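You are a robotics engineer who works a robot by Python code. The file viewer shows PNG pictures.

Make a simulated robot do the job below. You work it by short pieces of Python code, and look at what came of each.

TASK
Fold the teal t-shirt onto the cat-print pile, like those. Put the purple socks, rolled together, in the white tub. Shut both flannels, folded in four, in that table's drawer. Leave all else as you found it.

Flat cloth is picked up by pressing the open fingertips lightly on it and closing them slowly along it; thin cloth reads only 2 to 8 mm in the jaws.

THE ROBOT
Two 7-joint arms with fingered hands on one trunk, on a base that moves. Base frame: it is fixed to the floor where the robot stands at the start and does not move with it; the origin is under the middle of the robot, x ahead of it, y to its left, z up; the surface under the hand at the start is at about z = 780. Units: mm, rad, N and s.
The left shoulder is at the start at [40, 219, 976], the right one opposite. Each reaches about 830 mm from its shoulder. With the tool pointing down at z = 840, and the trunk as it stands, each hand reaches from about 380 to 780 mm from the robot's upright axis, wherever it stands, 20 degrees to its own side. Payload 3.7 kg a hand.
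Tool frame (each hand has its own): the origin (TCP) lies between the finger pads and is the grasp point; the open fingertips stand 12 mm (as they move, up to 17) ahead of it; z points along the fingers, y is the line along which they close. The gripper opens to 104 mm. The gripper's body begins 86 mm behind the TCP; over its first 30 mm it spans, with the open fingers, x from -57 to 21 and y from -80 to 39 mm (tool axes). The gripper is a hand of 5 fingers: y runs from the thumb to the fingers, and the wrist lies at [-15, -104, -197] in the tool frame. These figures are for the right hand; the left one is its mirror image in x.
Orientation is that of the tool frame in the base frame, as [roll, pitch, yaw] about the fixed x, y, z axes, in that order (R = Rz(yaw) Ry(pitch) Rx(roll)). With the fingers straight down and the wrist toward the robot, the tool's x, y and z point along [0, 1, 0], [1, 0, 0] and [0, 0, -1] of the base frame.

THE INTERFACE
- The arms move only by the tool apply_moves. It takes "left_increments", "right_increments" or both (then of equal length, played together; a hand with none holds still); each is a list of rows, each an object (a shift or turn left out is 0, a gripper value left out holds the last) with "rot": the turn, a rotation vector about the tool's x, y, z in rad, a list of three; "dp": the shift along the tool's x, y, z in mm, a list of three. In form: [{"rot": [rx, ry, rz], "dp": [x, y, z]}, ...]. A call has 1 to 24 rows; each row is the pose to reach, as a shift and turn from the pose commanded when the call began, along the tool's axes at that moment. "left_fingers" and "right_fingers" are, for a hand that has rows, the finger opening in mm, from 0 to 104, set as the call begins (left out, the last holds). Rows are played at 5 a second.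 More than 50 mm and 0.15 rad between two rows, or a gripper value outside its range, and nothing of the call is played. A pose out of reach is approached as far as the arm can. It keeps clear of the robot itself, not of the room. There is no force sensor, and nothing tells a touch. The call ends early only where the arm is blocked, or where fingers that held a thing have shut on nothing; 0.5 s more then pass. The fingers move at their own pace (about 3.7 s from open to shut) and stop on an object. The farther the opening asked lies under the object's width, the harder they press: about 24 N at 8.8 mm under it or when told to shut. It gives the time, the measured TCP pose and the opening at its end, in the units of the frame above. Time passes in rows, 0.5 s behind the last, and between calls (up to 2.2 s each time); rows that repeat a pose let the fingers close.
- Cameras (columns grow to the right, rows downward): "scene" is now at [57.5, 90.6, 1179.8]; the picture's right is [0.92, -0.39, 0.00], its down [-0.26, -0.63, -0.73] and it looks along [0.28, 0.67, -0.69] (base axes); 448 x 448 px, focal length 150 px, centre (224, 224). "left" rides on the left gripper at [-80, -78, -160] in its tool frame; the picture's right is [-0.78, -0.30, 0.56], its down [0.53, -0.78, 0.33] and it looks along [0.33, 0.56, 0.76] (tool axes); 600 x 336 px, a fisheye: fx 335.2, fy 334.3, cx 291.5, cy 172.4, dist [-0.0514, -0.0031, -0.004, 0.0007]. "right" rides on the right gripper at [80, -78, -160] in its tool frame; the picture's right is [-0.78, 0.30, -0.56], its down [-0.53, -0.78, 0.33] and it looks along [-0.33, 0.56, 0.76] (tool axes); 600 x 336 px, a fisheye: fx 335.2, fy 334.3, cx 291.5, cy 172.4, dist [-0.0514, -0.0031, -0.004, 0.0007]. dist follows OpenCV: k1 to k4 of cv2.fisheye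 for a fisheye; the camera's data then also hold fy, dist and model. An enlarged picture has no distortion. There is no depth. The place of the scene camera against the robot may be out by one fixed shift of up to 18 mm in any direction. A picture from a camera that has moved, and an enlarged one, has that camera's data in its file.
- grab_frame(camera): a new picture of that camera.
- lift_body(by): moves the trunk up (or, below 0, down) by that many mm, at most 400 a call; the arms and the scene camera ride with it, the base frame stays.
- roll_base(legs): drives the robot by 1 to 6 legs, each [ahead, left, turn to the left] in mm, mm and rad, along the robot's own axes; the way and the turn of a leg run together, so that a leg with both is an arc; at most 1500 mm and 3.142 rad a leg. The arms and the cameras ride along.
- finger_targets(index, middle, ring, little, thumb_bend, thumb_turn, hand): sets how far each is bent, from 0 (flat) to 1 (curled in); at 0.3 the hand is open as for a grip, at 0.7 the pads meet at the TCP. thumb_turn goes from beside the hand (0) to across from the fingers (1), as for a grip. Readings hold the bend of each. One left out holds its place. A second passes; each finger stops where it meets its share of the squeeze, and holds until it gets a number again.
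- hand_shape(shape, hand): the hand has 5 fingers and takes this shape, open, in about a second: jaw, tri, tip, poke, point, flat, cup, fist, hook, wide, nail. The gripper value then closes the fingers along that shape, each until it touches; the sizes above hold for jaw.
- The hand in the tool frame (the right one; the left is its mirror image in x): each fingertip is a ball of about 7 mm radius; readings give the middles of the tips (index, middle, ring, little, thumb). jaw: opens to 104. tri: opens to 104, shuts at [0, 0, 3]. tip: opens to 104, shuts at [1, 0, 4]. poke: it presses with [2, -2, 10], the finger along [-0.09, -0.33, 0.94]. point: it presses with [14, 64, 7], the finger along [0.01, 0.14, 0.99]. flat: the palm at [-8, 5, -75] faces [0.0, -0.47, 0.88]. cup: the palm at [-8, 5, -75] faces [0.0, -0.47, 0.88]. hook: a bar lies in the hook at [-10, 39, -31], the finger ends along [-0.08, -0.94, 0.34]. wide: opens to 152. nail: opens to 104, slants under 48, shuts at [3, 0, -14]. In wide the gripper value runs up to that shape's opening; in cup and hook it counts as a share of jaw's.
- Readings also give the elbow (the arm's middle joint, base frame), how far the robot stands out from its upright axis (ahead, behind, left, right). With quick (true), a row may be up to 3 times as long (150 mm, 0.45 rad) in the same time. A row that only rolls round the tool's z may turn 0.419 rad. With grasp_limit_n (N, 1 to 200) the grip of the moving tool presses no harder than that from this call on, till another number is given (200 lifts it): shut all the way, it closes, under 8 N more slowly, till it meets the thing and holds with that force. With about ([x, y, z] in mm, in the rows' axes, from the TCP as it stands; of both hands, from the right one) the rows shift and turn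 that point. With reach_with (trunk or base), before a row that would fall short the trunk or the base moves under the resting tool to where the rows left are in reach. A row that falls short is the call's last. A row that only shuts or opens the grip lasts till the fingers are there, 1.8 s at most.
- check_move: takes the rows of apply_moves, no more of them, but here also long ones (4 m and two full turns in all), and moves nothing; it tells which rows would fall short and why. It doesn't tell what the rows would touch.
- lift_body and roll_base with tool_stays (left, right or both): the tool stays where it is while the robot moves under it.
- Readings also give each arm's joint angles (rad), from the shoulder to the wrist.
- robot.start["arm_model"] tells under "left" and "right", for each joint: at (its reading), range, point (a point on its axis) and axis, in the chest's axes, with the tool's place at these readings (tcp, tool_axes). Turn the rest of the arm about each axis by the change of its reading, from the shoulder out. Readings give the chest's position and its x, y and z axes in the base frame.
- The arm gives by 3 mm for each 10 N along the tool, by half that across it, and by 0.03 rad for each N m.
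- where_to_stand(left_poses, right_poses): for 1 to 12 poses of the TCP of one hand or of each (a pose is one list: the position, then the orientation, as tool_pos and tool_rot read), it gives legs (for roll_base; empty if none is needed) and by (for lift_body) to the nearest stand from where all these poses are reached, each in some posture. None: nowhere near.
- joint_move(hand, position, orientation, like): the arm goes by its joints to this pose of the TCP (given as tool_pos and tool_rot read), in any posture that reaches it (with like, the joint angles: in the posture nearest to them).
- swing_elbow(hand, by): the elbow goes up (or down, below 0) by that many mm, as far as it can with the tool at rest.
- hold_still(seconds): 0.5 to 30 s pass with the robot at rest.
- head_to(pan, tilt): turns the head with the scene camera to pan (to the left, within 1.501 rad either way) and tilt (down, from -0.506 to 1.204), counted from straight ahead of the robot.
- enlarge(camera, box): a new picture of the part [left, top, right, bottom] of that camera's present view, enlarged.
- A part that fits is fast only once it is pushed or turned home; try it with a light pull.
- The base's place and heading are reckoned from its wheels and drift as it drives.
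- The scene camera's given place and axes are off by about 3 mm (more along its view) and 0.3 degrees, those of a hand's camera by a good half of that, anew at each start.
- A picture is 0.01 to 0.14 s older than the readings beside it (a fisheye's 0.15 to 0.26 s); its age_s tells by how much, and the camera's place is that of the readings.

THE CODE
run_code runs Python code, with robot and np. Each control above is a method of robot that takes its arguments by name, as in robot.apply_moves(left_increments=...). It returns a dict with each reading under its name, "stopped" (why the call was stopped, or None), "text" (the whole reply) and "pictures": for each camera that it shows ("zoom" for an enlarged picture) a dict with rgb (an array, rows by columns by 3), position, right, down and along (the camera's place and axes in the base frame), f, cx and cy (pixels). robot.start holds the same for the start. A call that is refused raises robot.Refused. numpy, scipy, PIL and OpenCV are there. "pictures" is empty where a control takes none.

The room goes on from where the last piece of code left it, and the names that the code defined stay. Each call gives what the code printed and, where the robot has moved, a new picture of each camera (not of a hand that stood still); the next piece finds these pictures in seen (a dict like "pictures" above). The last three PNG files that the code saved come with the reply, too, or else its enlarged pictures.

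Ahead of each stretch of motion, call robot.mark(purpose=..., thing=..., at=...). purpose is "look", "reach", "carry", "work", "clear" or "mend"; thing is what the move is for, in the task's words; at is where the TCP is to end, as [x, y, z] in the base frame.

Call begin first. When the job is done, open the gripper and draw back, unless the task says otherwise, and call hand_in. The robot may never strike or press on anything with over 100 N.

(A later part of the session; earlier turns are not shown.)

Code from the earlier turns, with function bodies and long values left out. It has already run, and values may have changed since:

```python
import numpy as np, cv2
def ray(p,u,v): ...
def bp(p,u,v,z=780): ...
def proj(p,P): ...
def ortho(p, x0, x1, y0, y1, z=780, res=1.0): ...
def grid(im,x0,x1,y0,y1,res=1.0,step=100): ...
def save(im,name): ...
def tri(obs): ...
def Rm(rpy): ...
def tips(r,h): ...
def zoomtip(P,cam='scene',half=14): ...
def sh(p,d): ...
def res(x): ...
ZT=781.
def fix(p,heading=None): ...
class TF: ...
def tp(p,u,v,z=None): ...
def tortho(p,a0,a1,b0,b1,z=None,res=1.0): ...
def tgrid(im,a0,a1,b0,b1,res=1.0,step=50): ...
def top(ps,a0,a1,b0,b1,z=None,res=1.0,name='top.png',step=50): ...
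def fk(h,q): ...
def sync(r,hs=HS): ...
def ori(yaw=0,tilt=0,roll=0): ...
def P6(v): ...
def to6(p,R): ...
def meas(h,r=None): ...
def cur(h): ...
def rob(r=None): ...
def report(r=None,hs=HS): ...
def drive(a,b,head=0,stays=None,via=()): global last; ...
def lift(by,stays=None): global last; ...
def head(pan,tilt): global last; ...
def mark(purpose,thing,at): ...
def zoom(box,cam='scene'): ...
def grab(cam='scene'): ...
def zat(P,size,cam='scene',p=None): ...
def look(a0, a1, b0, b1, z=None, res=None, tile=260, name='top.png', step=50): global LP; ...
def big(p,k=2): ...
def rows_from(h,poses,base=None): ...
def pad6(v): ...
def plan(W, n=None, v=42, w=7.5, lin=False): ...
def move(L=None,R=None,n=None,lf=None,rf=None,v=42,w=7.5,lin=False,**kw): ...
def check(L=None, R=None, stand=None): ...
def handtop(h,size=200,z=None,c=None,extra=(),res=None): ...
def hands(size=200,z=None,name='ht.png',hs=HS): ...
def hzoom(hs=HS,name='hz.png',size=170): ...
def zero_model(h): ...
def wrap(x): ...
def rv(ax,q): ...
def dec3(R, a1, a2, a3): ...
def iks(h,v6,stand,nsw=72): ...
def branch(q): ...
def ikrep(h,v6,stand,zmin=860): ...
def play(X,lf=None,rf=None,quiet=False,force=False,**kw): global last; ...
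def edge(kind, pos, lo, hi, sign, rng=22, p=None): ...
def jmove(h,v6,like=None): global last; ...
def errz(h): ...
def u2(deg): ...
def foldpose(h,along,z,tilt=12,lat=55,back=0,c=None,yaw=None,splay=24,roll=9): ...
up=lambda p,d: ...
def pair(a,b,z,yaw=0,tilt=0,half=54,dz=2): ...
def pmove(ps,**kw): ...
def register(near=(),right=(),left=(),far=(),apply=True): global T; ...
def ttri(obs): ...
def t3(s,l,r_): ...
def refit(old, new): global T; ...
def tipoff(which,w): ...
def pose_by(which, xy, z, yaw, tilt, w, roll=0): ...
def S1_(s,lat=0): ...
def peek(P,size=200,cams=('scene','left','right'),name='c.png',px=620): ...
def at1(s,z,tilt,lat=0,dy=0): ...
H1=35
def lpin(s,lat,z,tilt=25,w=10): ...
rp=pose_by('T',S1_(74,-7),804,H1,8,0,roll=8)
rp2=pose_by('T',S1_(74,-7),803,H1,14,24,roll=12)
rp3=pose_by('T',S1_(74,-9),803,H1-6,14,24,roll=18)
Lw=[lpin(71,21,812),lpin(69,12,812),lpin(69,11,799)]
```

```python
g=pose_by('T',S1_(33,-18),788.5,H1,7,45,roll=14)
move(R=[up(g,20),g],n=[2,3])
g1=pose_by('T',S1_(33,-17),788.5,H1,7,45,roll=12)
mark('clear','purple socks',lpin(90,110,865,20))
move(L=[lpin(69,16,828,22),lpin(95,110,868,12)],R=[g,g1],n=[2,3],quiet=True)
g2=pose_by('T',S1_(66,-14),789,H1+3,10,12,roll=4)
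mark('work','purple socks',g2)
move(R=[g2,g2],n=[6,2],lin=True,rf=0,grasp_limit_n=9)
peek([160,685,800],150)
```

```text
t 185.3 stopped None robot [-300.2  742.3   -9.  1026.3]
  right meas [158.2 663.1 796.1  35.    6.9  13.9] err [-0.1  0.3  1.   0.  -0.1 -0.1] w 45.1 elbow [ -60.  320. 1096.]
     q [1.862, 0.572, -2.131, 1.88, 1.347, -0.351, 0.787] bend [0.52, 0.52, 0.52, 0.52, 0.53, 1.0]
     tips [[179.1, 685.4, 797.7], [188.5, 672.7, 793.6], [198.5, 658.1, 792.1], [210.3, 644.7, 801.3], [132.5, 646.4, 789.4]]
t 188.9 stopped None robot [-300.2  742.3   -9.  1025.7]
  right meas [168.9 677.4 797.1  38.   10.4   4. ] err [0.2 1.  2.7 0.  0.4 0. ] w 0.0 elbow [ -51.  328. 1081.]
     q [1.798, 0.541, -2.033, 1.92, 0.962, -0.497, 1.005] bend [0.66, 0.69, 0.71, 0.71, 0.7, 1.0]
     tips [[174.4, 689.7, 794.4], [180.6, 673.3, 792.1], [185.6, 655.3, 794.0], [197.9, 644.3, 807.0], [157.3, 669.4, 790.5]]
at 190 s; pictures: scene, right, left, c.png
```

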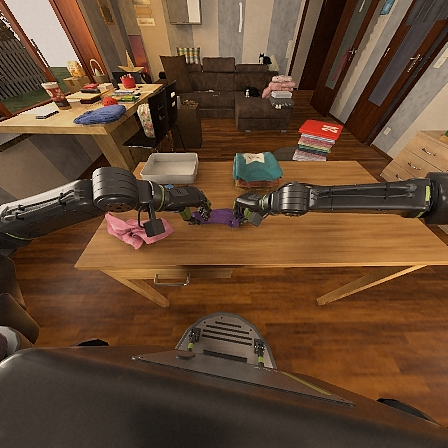

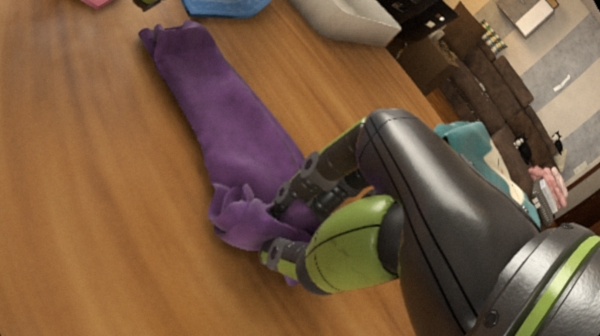

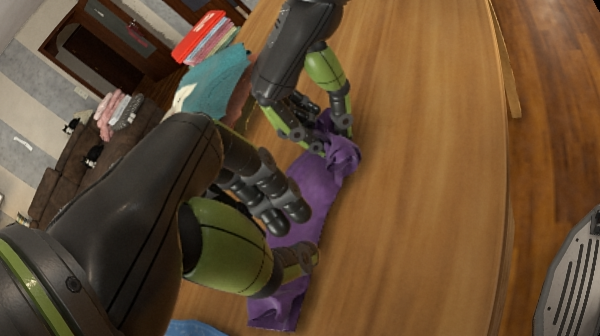

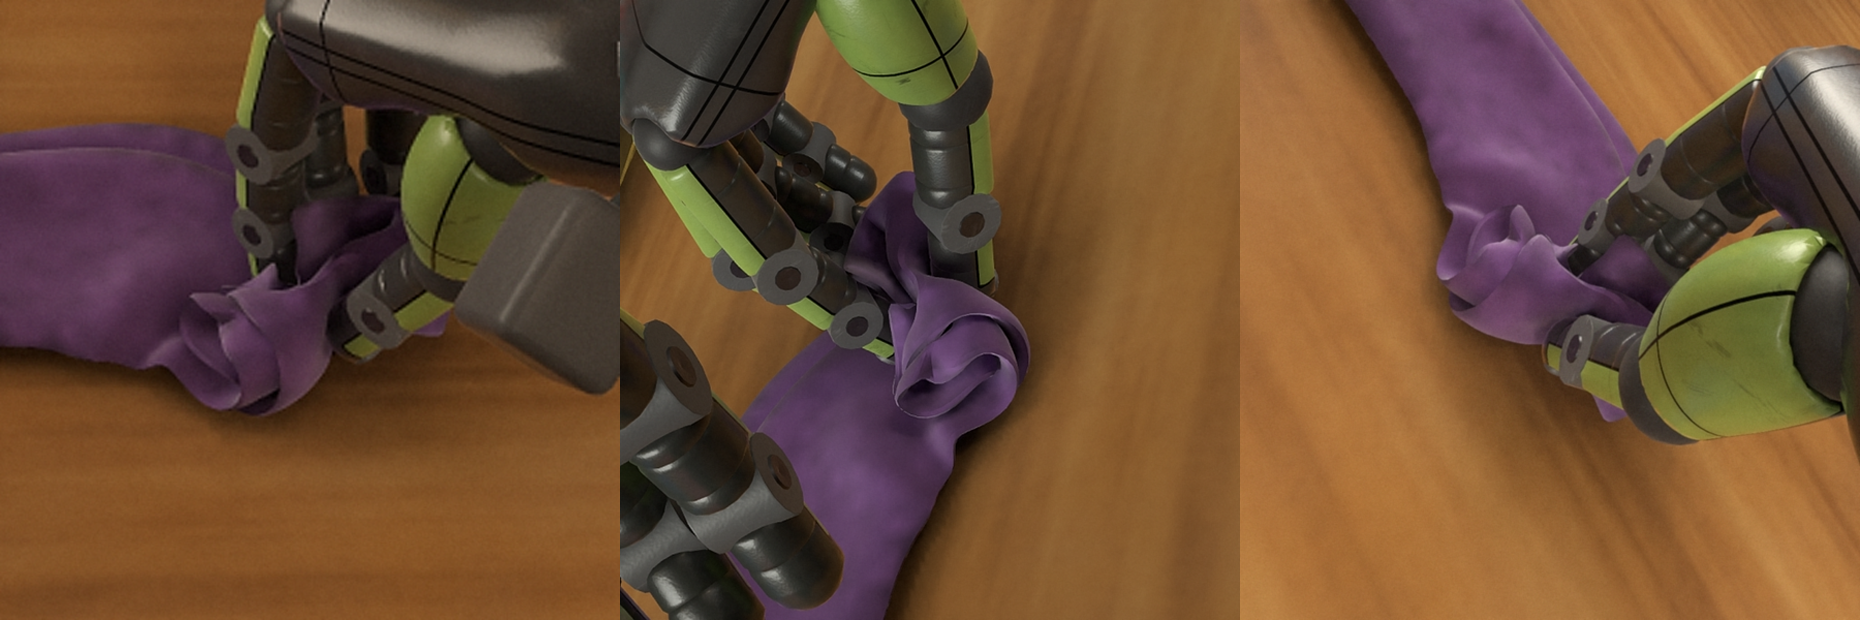

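```python
for st in[(-260,860,3,1026),(-250,880,8,1026)]:
    print(st)
    for w_ in[tuple(cur('right')),(195,718,815,70,-68),(190,730,800,85,20),(190,780,818,92,-68),(185,830,820,92,-68)]: ikrep('right',w_,st)
```

```text
(-260, 860, 3, 1026)
right [169, 676, 794, 38, 10, 4] D=301  | N+ m=0.42 q=[1.8, 1.3, -2.1, 2.2, -2.0, 0.5, -2.6] | N- m=1.24 q=[0.9, 1.3, -1.1, 2.2, 1.2, -0.8, 0.4] | F+ m=0.39 q=[-0.8, 2.1, 0.4, 2.2, -2.3, 0.3, -2.1] | F- m=0.42 q=[-0.7, 2.1, 0.3, 2.2, 0.6, -0.2, 1.3]
right [195, 718, 815, 70, -68] D=512  | N+ m=0.12 q=[2.0, 0.0, -2.4, 1.3, -1.0, 1.5, 2.9] | N- m=0.34 q=[1.9, 0.1, -2.2, 1.3, 2.0, -1.6, -0.2]
right [190, 730, 800, 85, 20] D=413  | N+ m=1.00 q=[1.3, 1.1, -1.5, 1.8, -0.8, 0.8, 2.0] | N- m=0.90 q=[0.8, 0.9, -0.7, 1.8, 1.9, -1.1, -0.9] | F+ m=0.18 q=[-1.0, 2.4, 0.4, 1.8, 0.4, 0.6, 1.1] | F- m=0.11 q=[-0.9, 2.5, 0.3, 1.8, -2.6, -0.7, -2.2]
right [190, 780, 818, 92, -68] D=498  | N+ m=0.24 q=[2.0, -0.1, -2.3, 1.4, -1.1, 1.5, 2.8] | N- m=0.38 q=[1.9, -0.0, -2.2, 1.4, 1.9, -1.6, -0.3]
right [185, 830, 820, 92, -68] D=524  | N+ m=0.21 q=[1.9, -0.2, -2.1, 1.2, -1.2, 1.6, 2.8] | N- m=0.27 q=[1.8, -0.1, -2.0, 1.2, 1.8, -1.7, -0.3]
(-250, 880, 8, 1026)
right [169, 676, 794, 38, 10, 4] D=281  | N+ m=0.23 q=[-0.0, 1.6, -0.2, 2.3, -1.9, 0.6, -2.8] | N- m=1.02 q=[-0.1, 1.2, 0.1, 2.3, 1.2, -0.9, 0.2] | F+ m=0.61 q=[-0.3, 1.9, -0.1, 2.3, -2.2, 0.3, -2.3] | F- m=0.86 q=[-0.3, 1.7, -0.0, 2.3, 1.2, -0.5, 0.5]
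right [195, 718, 815, 70, -68] D=475  | N+ m=0.06 q=[2.1, 0.2, -2.5, 1.5, -1.0, 1.4, 2.9] | N- m=0.35 q=[1.9, 0.3, -2.2, 1.5, 1.9, -1.7, -0.1]
right [190, 730, 800, 85, 20] D=392  | N+ m=1.01 q=[1.1, 1.3, -1.3, 1.9, -0.9, 0.8, 2.0] | N- m=0.87 q=[0.5, 1.1, -0.5, 1.9, 2.0, -1.1, -1.0] | F+ m=0.33 q=[-0.8, 2.2, 0.2, 1.9, 0.3, 0.6, 1.0] | F- m=0.20 q=[-0.8, 2.4, 0.1, 1.9, -2.6, -0.7, -2.3]
right [190, 780, 818, 92, -68] D=460  | N+ m=0.17 q=[2.1, 0.0, -2.4, 1.6, -1.1, 1.4, 2.8] | N- m=0.38 q=[1.9, 0.1, -2.2, 1.6, 1.9, -1.6, -0.2]
right [185, 830, 820, 92, -68] D=486  | N+ m=0.17 q=[2.0, -0.1, -2.4, 1.4, -1.0, 1.4, 2.8] | N- m=0.40 q=[1.9, 0.0, -2.2, 1.4, 1.9, -1.6, -0.2]
at 190 s; pictures: none, as the robot has not moved
```

```python
drive(-265,850,2,stays='right'); report()
mark('work','purple socks',(195,718,815))
move(R=[(172,681,812,44,-8,2),(183,698,822,56,-38,0),(195,718,818,70,-66,0)],n=[3,5,5])
peek([185,725,805],170,cams=('scene','right'))
look(60,300,600,920,z=795,res=0.5)
```

```text
t 194.8 stopped None robot [-271.2  845.1    1.8 1024.7]
  left meas [119.3 979.  869.3 -43.9  12.4   0. ] err [0. 0. 0. 0. 0. 0.] w 8.5 elbow [ -97. 1348.  971.]
     q [1.159, 1.107, -1.042, 2.388, 1.176, -1.028, 0.497] bend [0.66, 0.66, 0.66, 0.66, 0.67, 1.0]
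     tips [[123.7, 965.9, 868.1], [135.9, 977.8, 868.2], [146.9, 990.4, 871.8], [157.2, 1002.0, 884.5], [110.7, 987.4, 863.8]]
  right meas [167.  675.4 797.1  37.9  10.3   4.1] err [0. 0. 0. 0. 0. 0.] w 0.0 elbow [ -88.  346. 1071.]
     q [2.016, 1.187, -2.292, 2.217, 1.059, -0.464, 0.696] bend [0.66, 0.7, 0.71, 0.72, 0.7, 1.0]
     tips [[171.5, 685.9, 793.8], [178.8, 671.3, 792.0], [183.7, 653.3, 794.0], [194.1, 640.8, 805.7], [157.8, 668.9, 790.7]]
t 198.3 stopped None robot [-271.1  845.     1.8 1025.3]
  right meas [194.9 718.7 818.4  70.2 -66.2  -0. ] err [-0.1  0.7  0.4  0.2 -0.2 -0. ] w 0.0 elbow [  87.  626. 1099.]
     q [1.838, 0.096, -2.147, 1.22, 1.922, -1.672, -0.227] bend [0.67, 0.7, 0.71, 0.72, 0.7, 1.0]
     tips [[189.2, 719.6, 808.6], [205.4, 713.6, 812.4], [220.6, 708.1, 818.9], [239.3, 714.7, 821.6], [191.7, 710.4, 827.9]]
at 200 s; pictures: scene, right, left, c.png, top.png
```

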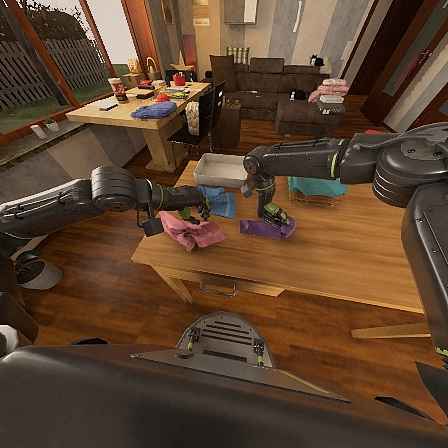

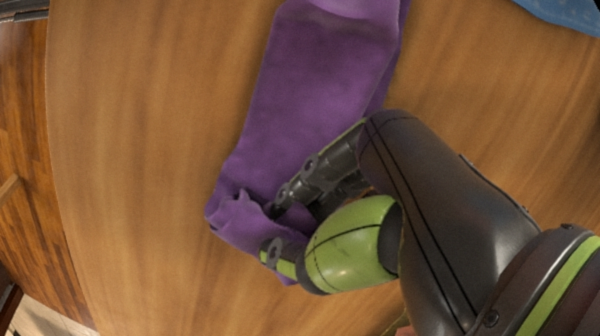

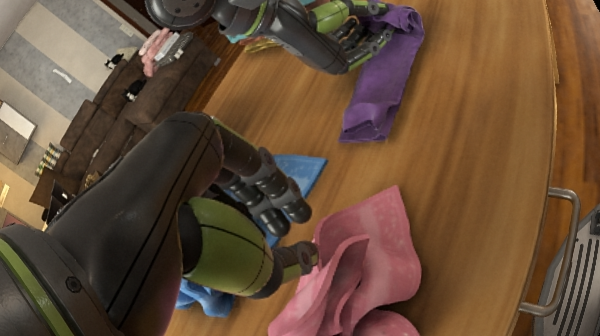

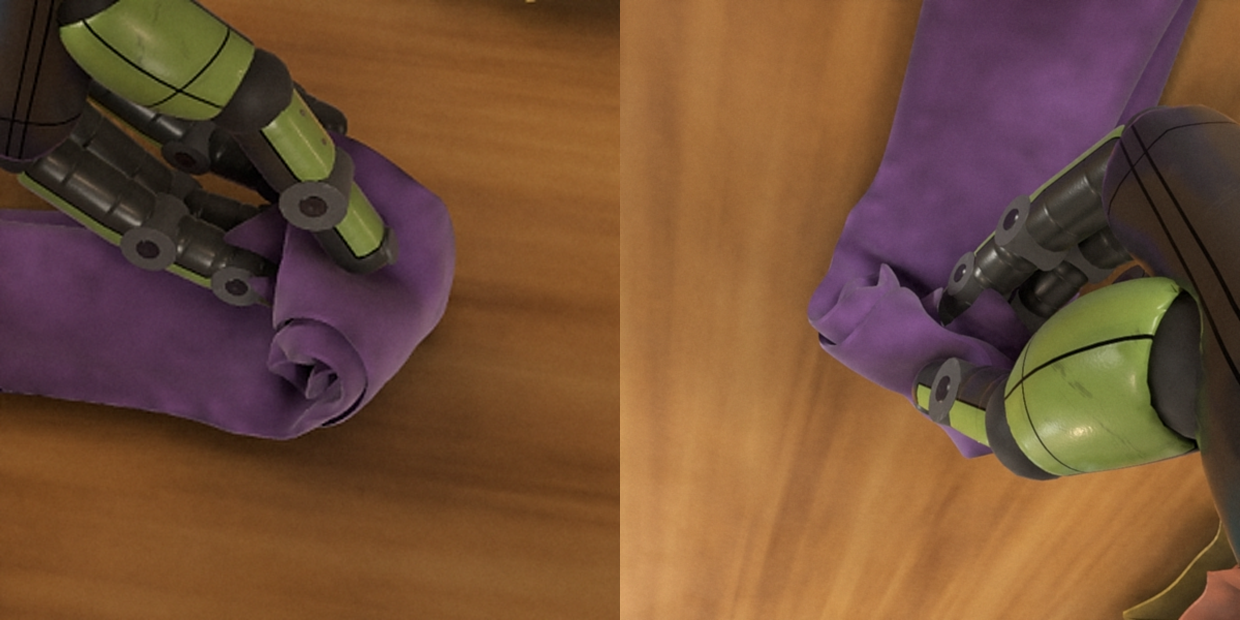

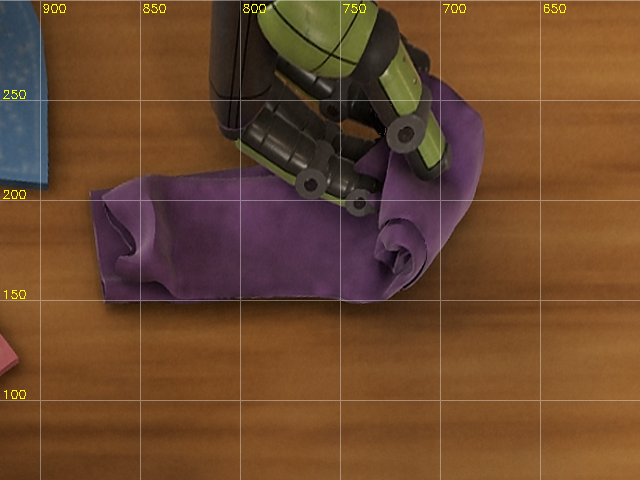

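```python
report(hs=('right',))
move(R=[pose_by('T',(193,714),827,72,-50,14),pose_by('T',(195,721),823,76,-25,30),pose_by('T',(196,728),819,80,0,42)],n=[3,3,4],rf=44)
peek([185,735,805],160,cams=('scene','left','right'))
```

```text
t 198.3 stopped None robot [-271.1  845.     1.8 1025.3]
  right meas [194.9 718.7 818.4  70.2 -66.2  -0. ] err [-0.1  0.7  0.4  0.2 -0.2 -0. ] w 0.0 elbow [  87.  626. 1099.]
     q [1.838, 0.096, -2.147, 1.22, 1.922, -1.672, -0.227] bend [0.67, 0.7, 0.71, 0.72, 0.7, 1.0]
     tips [[189.2, 719.6, 808.6], [205.4, 713.6, 812.4], [220.6, 708.1, 818.9], [239.3, 714.7, 821.6], [191.7, 710.4, 827.9]]
t 204.7 stopped None robot [-271.1  845.     1.8 1024.2]
  right meas [202.1 757.1 822.1  80.2   0.2  -0.2] err [ 1.   0.6  0.1  0.2  0.2 -0.2] w 44.4 elbow [  17.  421. 1045.]
     q [1.669, 0.81, -1.717, 1.759, 1.941, -0.904, -0.55] bend [0.53, 0.53, 0.53, 0.53, 0.52, 1.0]
     tips [[200.9, 786.2, 818.2], [217.8, 784.1, 817.9], [235.1, 782.1, 823.0], [250.1, 780.1, 833.8], [197.9, 726.8, 818.6]]
at 205 s; pictures: scene, right, c.png
```

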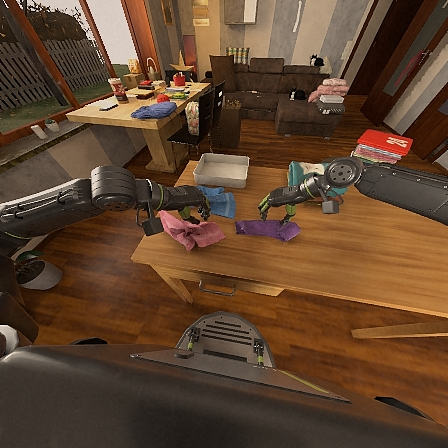

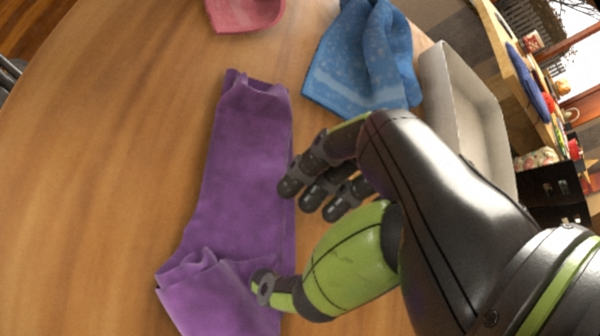

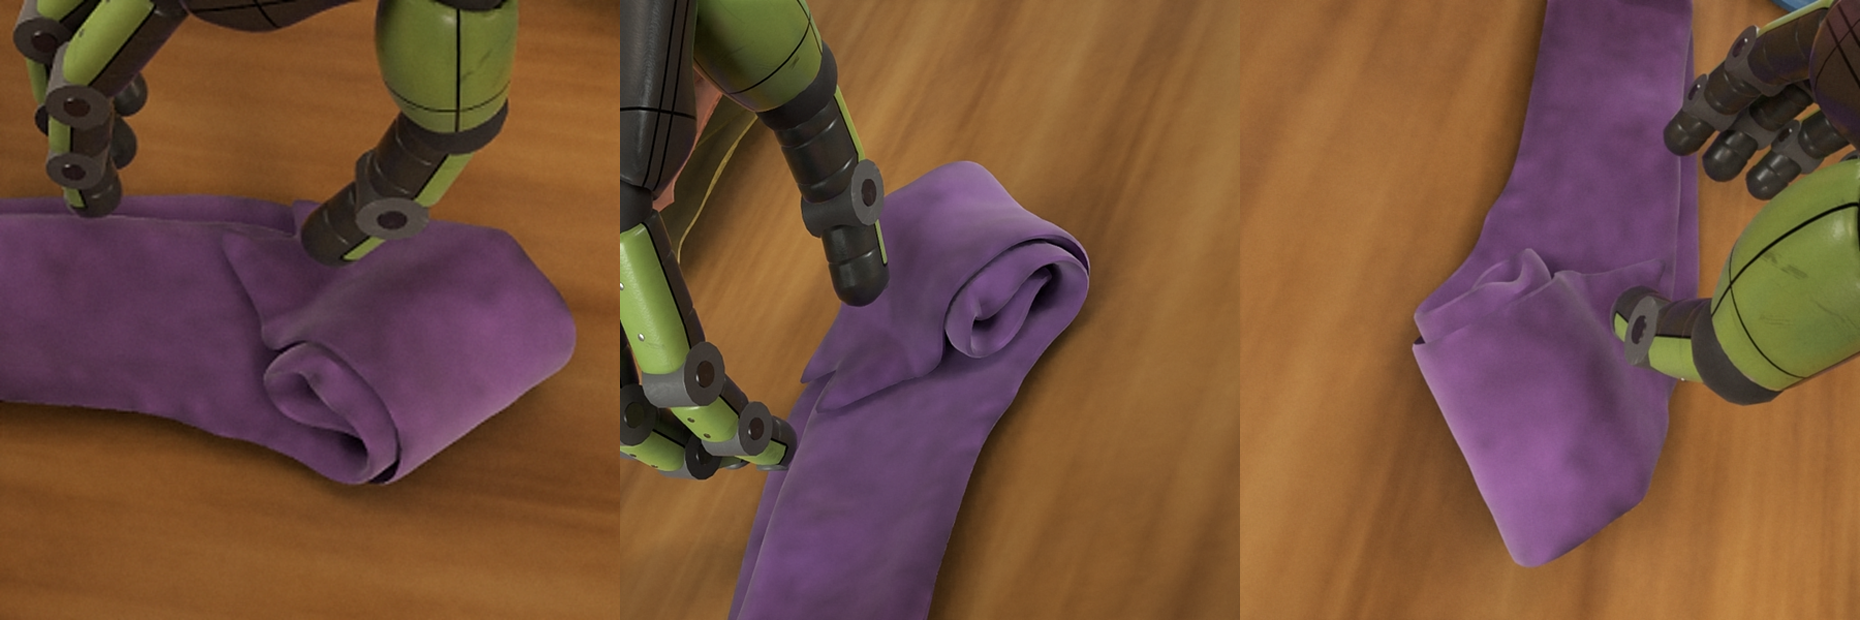

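```python
g1=look(80,280,620,920,z=796,res=0.45,name=None); g2=top([grab('right')],80,280,620,920,z=796,res=0.45,name=None); g3=top([grab('left')],80,280,620,920,z=796,res=0.45,name=None)
save(np.hstack([g1,g2,g3])[:, :1990],'top.png')
```

```text
at 205 s; pictures: top.png
```

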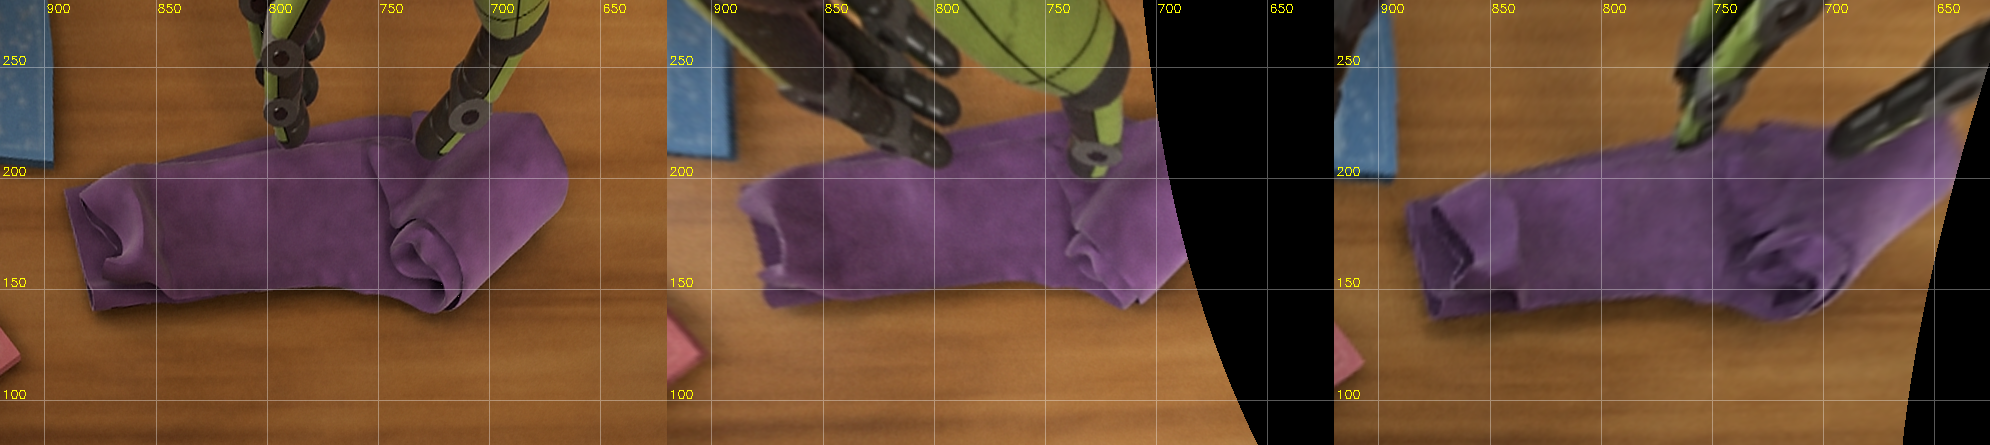

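```python
Y=52; tb=np.array([158,677.])
g=pose_by('T',tb,788,Y,4,48)
move(R=[pose_by('T',(192,720),838,74,2,44),pose_by('T',tb+(2,2),832,Y+4,4,48),up(g,20),g],n=[2,3,2,3],rf=48)
fp=tb+64*u2(Y)
g2=pose_by('F',fp-3*u2(Y),793,Y+8,8,6)
move(R=[g2,g2],n=[8,1],lin=True,rf=0,grasp_limit_n=8)
peek([190,720,805],150,cams=('scene','left','right'))
```

```text
t 207.0 stopped None robot [-271.1  845.     1.8 1026.9]
  right meas [178.1 702.4 794.7  52.1   4.3  -0.1] err [ 0.5  0.4  1.5  0.1  0.3 -0.1] w 47.6 elbow [ -49.  363. 1040.]
     q [1.682, 1.086, -1.857, 2.086, 1.395, -0.668, 0.19] bend [0.51, 0.52, 0.52, 0.52, 0.51, 1.0]
     tips [[192.3, 731.0, 792.6], [206.0, 720.5, 793.4], [220.1, 710.6, 797.4], [231.4, 701.7, 808.8], [158.8, 677.2, 789.6]]
t 209.3 stopped None robot [-271.1  845.     1.8 1026.9]
  right meas [190.2 716.6 796.9  60.2   8.2  -0.1] err [ 0.3  1.4  2.   0.2  0.2 -0.1] w 0.0 elbow [ -41.  369. 1034.]
     q [1.635, 1.058, -1.82, 1.998, 1.613, -0.597, -0.133] bend [0.65, 0.69, 0.71, 0.72, 0.7, 1.0]
     tips [[190.3, 727.1, 792.6], [203.2, 719.0, 793.1], [214.6, 704.4, 795.9], [227.3, 695.8, 809.6], [183.1, 704.0, 789.6]]
at 210 s; pictures: scene, right, c.png
```

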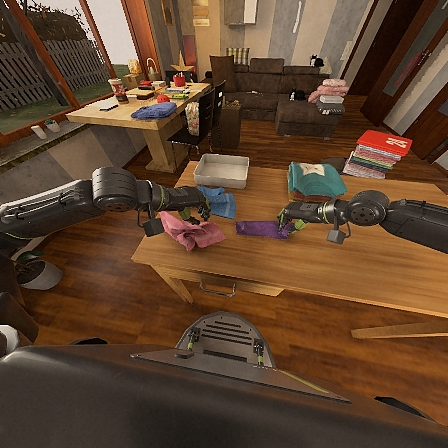

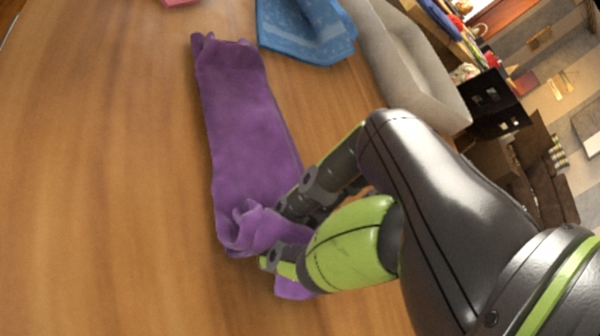

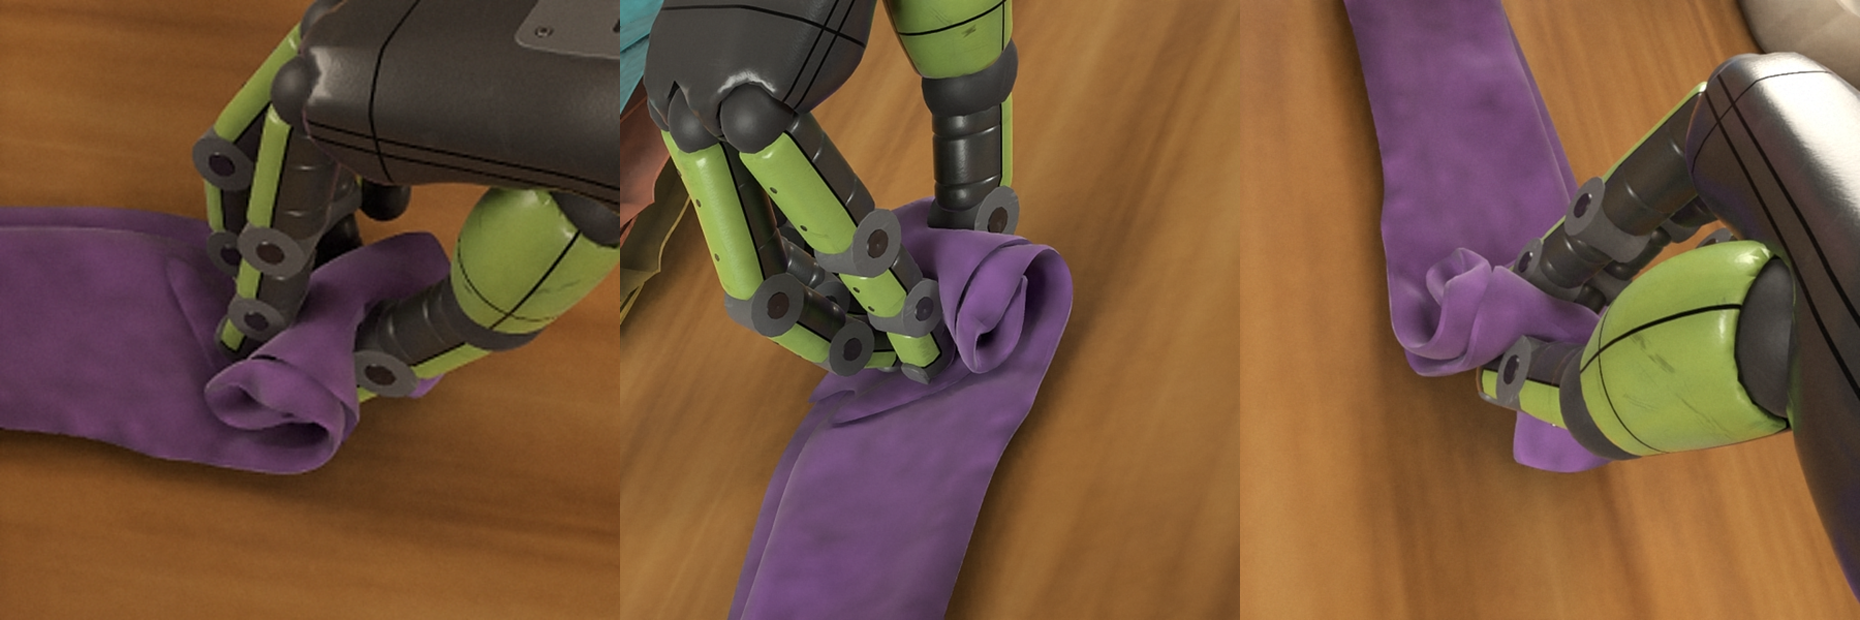

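```python
move(R=[(192,722,812,66,-12,0),(193,742,822,82,-42,0),(190,762,815,95,-72,0)],n=[3,5,5])
peek([185,765,805],150,cams=('scene','left','right'))
```

```text
t 213.0 stopped None robot [-271.1  845.     1.8 1024.9]
  right meas [191.1 763.1 815.8  94.4 -72.1  -0.6] err [ 1.1  1.1  0.8 -0.6 -0.1 -0.6] w 0.0 elbow [  87.  667. 1090.]
     q [1.806, -0.033, -2.079, 1.325, 1.719, -1.714, -0.377] bend [0.66, 0.7, 0.71, 0.72, 0.7, 1.0]
     tips [[186.7, 759.5, 809.3], [202.0, 761.0, 810.5], [219.1, 764.3, 815.4], [232.4, 778.4, 816.8], [192.2, 754.1, 827.3]]
at 213 s; pictures: scene, right, c.png
```

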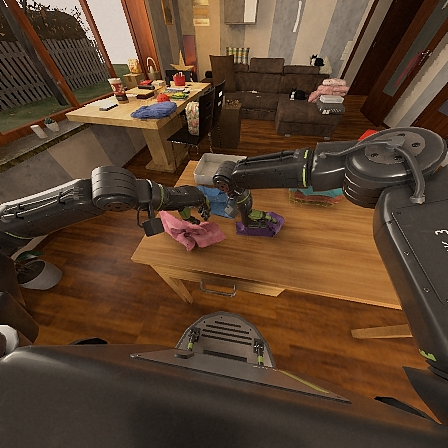

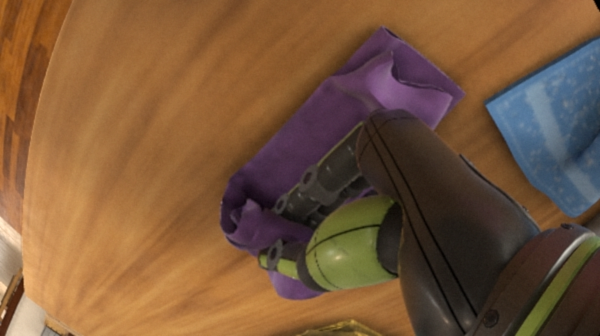

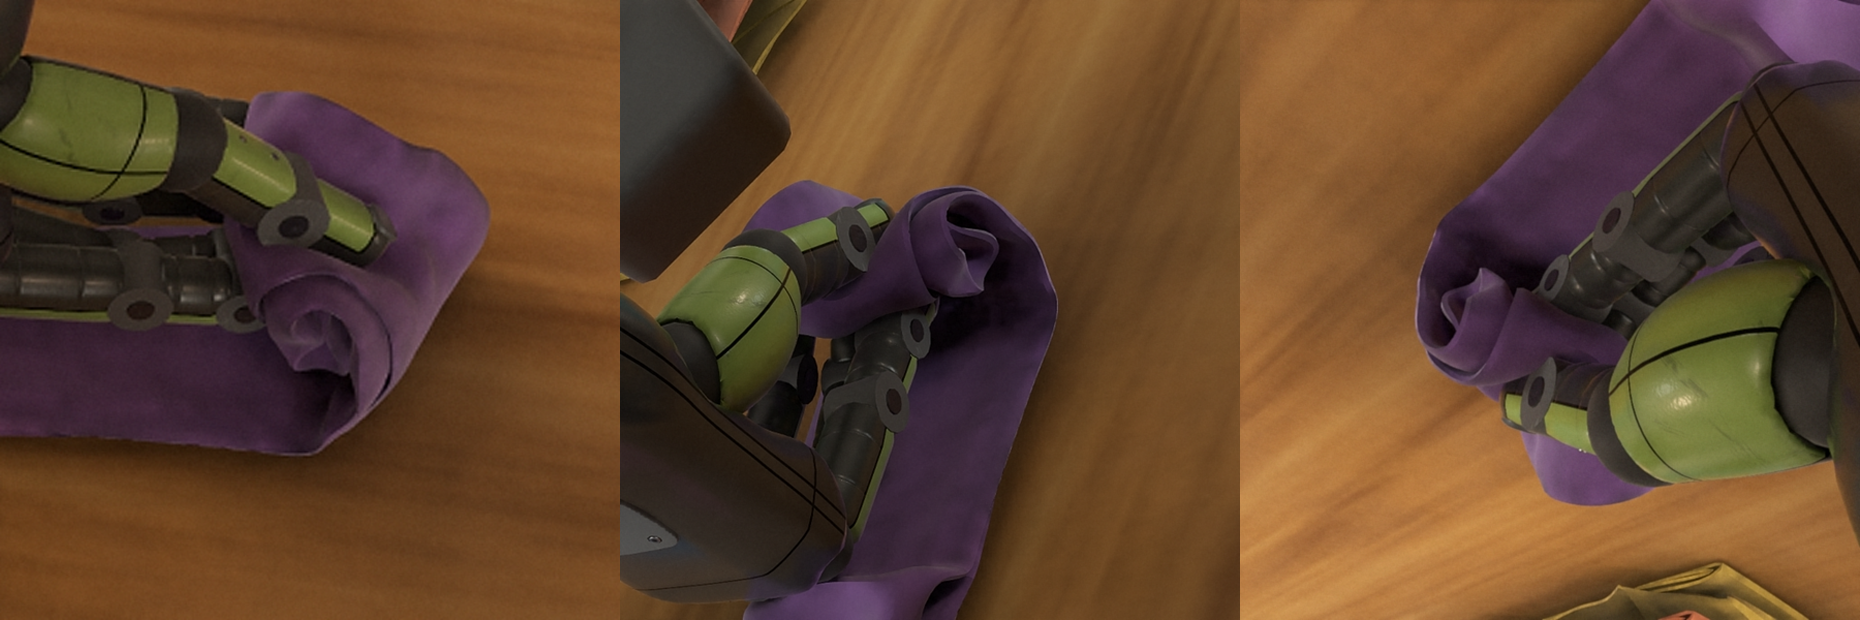

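```python
move(R=[pose_by('T',(191,757),822,95,-52,12),pose_by('T',(191,760),812,95,-24,28),pose_by('T',(190,764),805,95,-8,46),pose_by('T',(190,766),804,95,6,50)],n=[3,4,3,2],rf=50)
peek([185,765,805],150,cams=('scene','left','right'))
```

```text
t 216.0 stopped None robot [-271.1  845.     1.8 1023.4]
  right meas [187.3 798.5 809.9  94.9   5.8   0. ] err [ 0.2  0.1 -0.5 -0.1 -0.2  0. ] w 47.6 elbow [  34.  442. 1009.]
     q [1.51, 0.724, -1.573, 1.682, 2.053, -0.976, -0.843] bend [0.51, 0.51, 0.51, 0.51, 0.53, 1.0]
     tips [[178.5, 829.8, 809.3], [194.9, 831.7, 808.8], [211.6, 834.1, 813.2], [227.5, 835.0, 825.7], [191.2, 767.0, 803.6]]
at 216 s; pictures: scene, right, c.png
```

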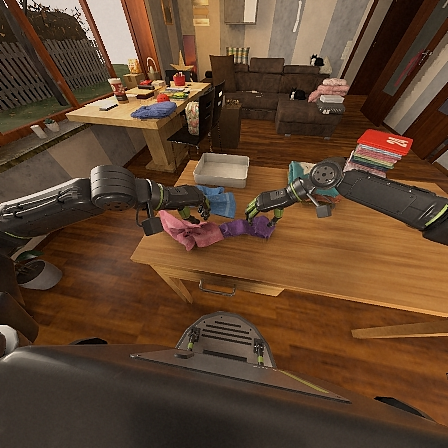

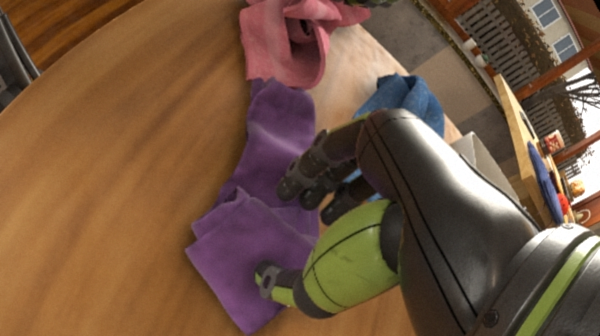

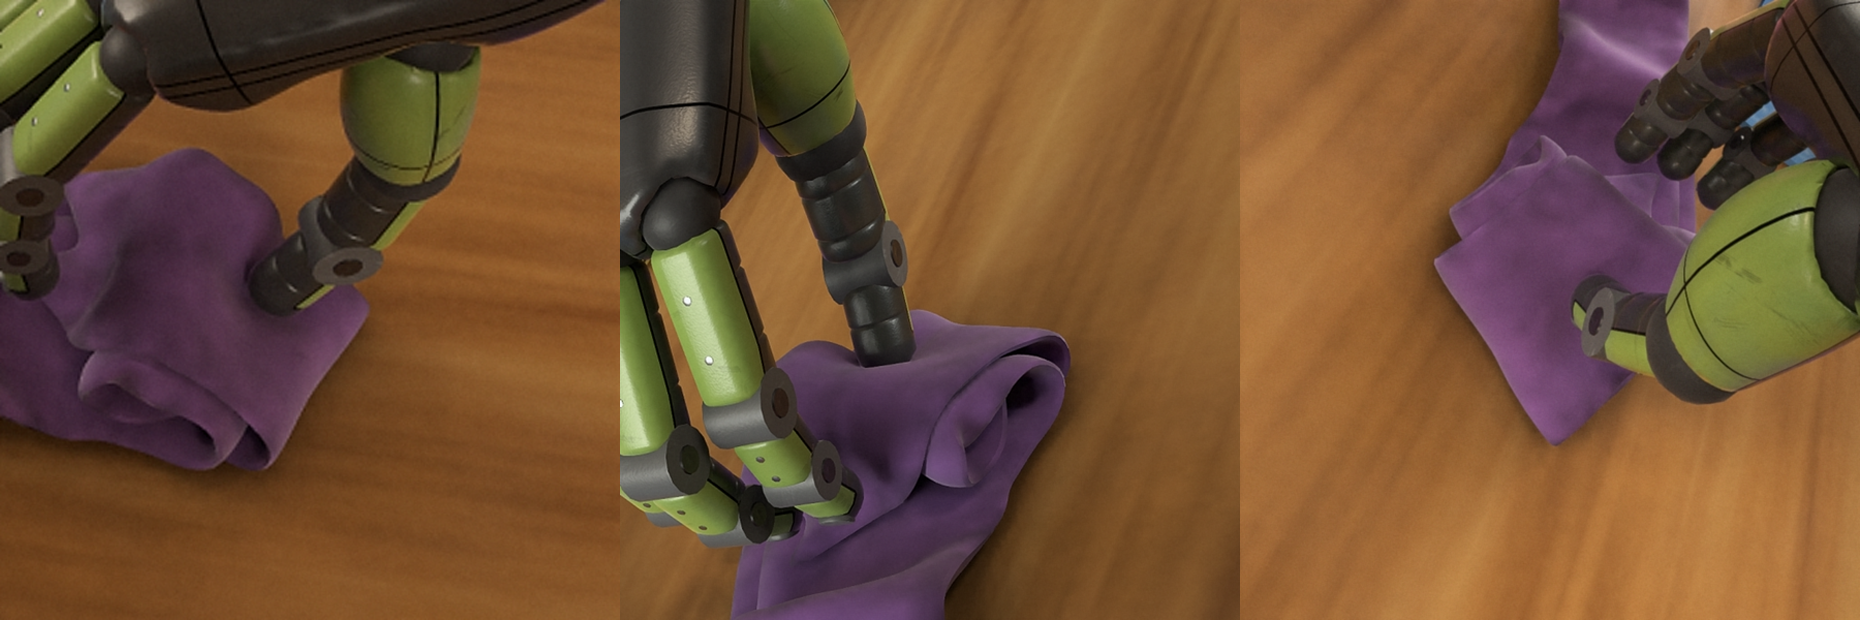

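```python
g1=look(60,280,680,980,z=794,res=0.45,name=None); g2=top([grab('right')],60,280,680,980,z=794,res=0.45,name=None)
save(np.hstack([g1,g2]),'top.png')
peek([165,860,795],190,cams=('scene','left','right'))
```

```text
at 216 s; pictures: top.png, c.png
```

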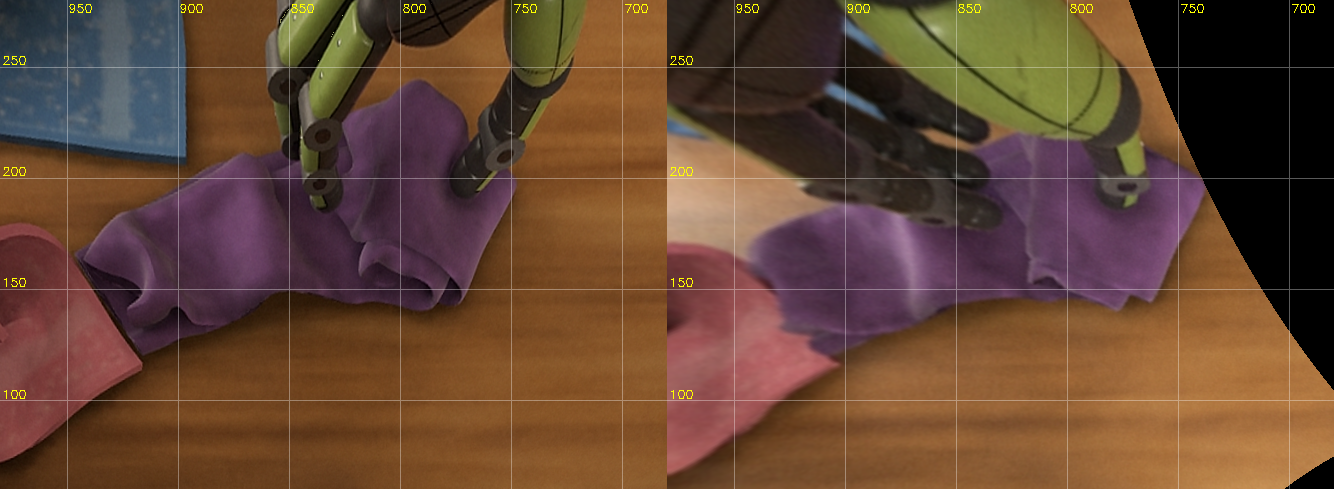

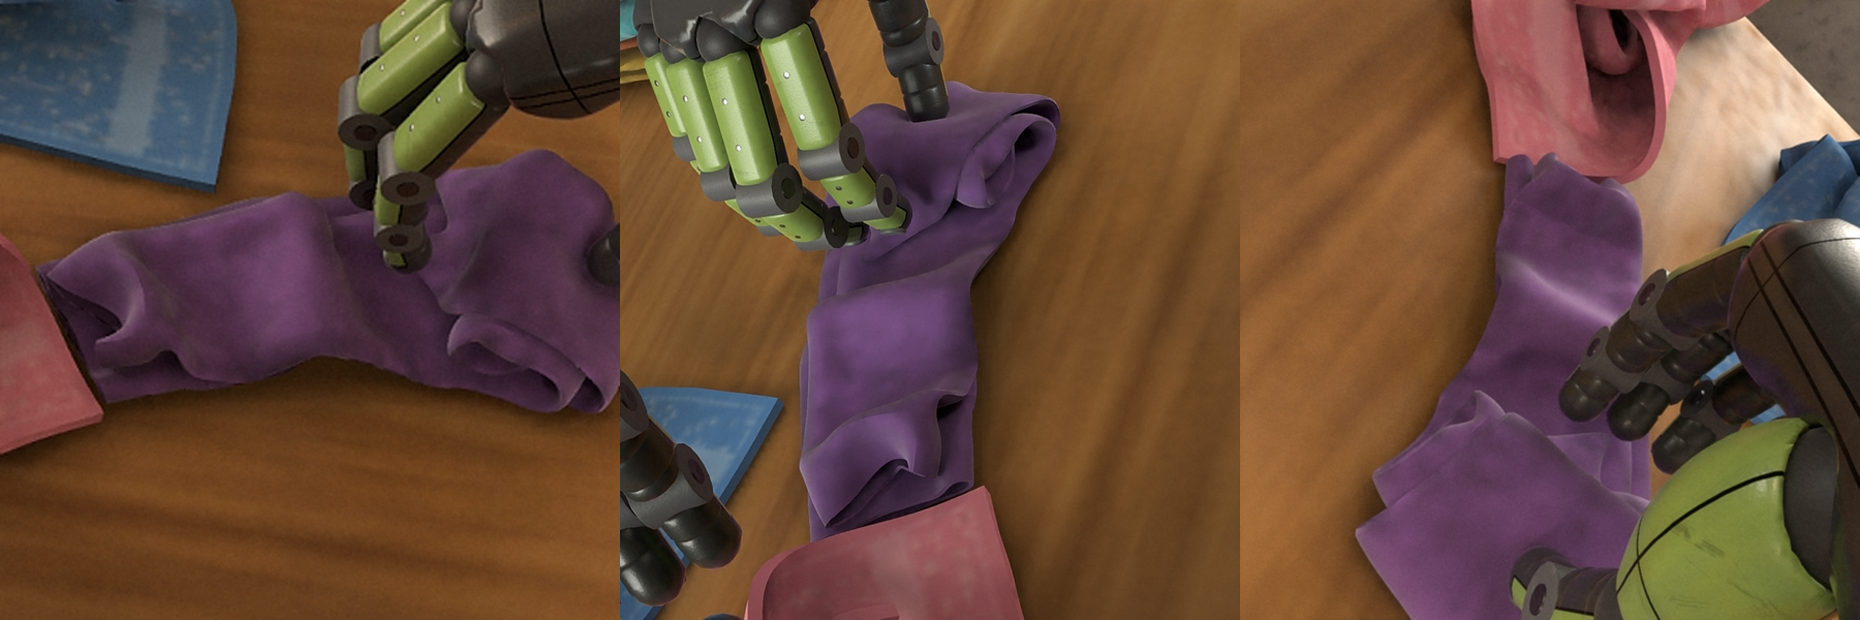

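```python
Y=76; tb=np.array([177,742.])
g=pose_by('T',tb,788,Y,11,32)
mark('reach','purple socks',g)
move(R=[pose_by('T',(190,764),832,92,6,48),pose_by('T',tb,832,Y+2,10,34),up(g,26)],n=[2,3,2],quiet=True)
move(R=[up(g,18),g],n=[2,3],rf=32)
fp=tb+47*u2(Y)
g2=pose_by('F',fp-4*u2(Y),795,Y,11,5)
move(R=[g2,g2],n=[5,1],lin=True,rf=0,grasp_limit_n=10)
peek([185,780,805],140,cams=('scene','left','right'))
```

```text
t 219.3 stopped None robot [-271.1  845.     1.8 1024.8]
  right meas [183.2 764.9 797.3  76.   11.3   0. ] err [ 0.6  0.6  1.8 -0.   0.3 -0. ] w 32.7 elbow [ -13.  392. 1005.]
     q [1.477, 0.941, -1.63, 1.895, 1.871, -0.684, -0.539] bend [0.58, 0.58, 0.58, 0.58, 0.58, 1.0]
     tips [[182.5, 789.2, 797.7], [199.6, 784.9, 798.4], [214.5, 781.3, 801.9], [229.4, 775.7, 814.2], [177.8, 743.1, 789.4]]
t 221.1 stopped None robot [-271.1  845.     1.8 1024.7]
  right meas [186.4 774.6 800.   75.9  11.5  -0.1] err [ 1.7  1.5  3.6 -0.1  0.5 -0.1] w 0.0 elbow [  -6.  398. 1006.]
     q [1.482, 0.913, -1.628, 1.887, 1.854, -0.679, -0.511] bend [0.65, 0.69, 0.71, 0.71, 0.7, 1.0]
     tips [[181.7, 783.8, 796.6], [198.9, 779.7, 796.9], [212.9, 770.1, 800.5], [227.7, 763.9, 812.1], [183.9, 765.6, 793.7]]
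at 222 s; pictures: scene, right, c.png
```

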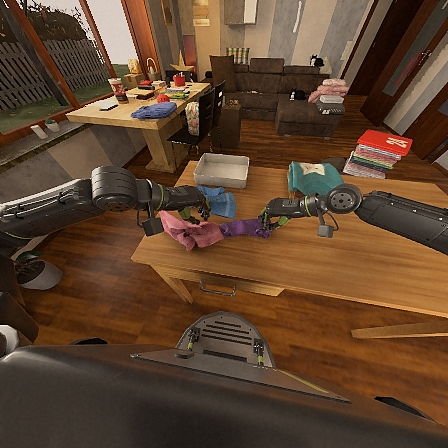

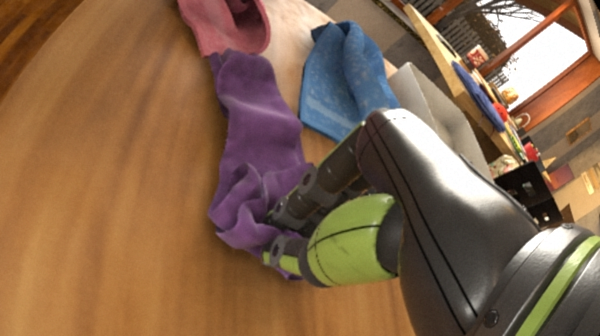

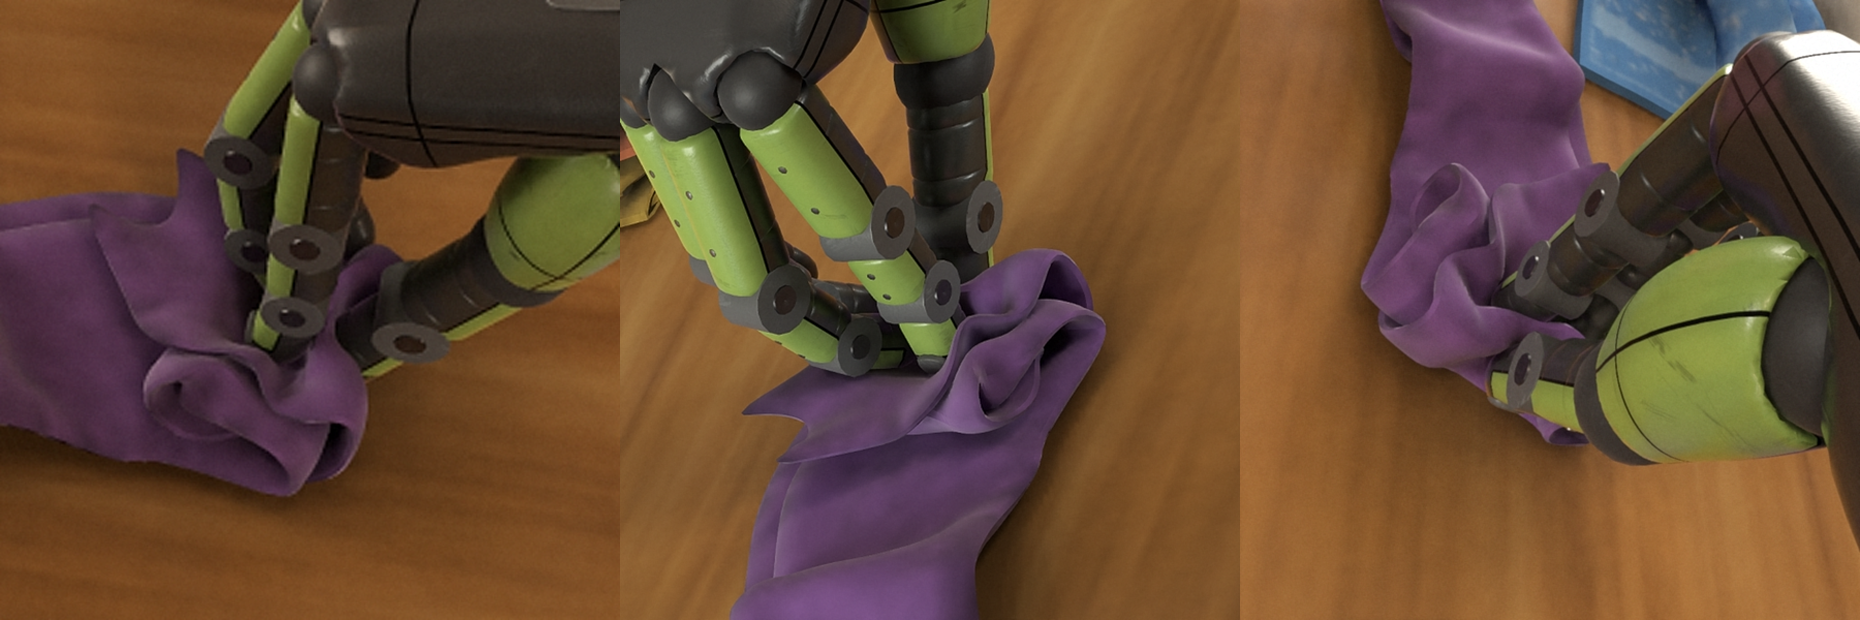

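```python
report()
print(rob())
```

```text
t 221.1 stopped None robot [-271.1  845.     1.8 1024.7]
  left meas [119.7 979.2 869.  -43.9  12.4   0. ] err [ 0.4  0.2 -0.3  0.   0.   0. ] w 8.5 elbow [ -96. 1347.  971.]
     q [1.157, 1.107, -1.042, 2.388, 1.175, -1.028, 0.497] bend [0.66, 0.66, 0.66, 0.66, 0.67, 1.0]
     tips [[124.1, 966.1, 867.8], [136.3, 977.9, 867.9], [147.3, 990.5, 871.5], [157.6, 1002.1, 884.2], [111.1, 987.6, 863.5]]
  right meas [186.4 774.6 800.   75.9  11.5  -0.1] err [ 1.7  1.5  3.6 -0.1  0.5 -0.1] w 0.0 elbow [  -6.  398. 1006.]
     q [1.482, 0.913, -1.628, 1.887, 1.854, -0.679, -0.511] bend [0.65, 0.69, 0.71, 0.71, 0.7, 1.0]
     tips [[181.7, 783.8, 796.6], [198.9, 779.7, 796.9], [212.9, 770.1, 800.5], [227.7, 763.9, 812.1], [183.9, 765.6, 793.7]]
[-271.08467386  845.01730551    1.78803228 1024.7       ]
at 222 s; pictures: none, as the robot has not moved
```

```python
look(40,340,660,1010,z=ZT+8,res=0.4)
peek((185,810,795),230)
p=grab('scene'); save(cv2.resize(p['rgb'],(1000,1000),interpolation=cv2.INTER_CUBIC),'sc.png')
```

```text
at 222 s; pictures: top.png, c.png, sc.png
```

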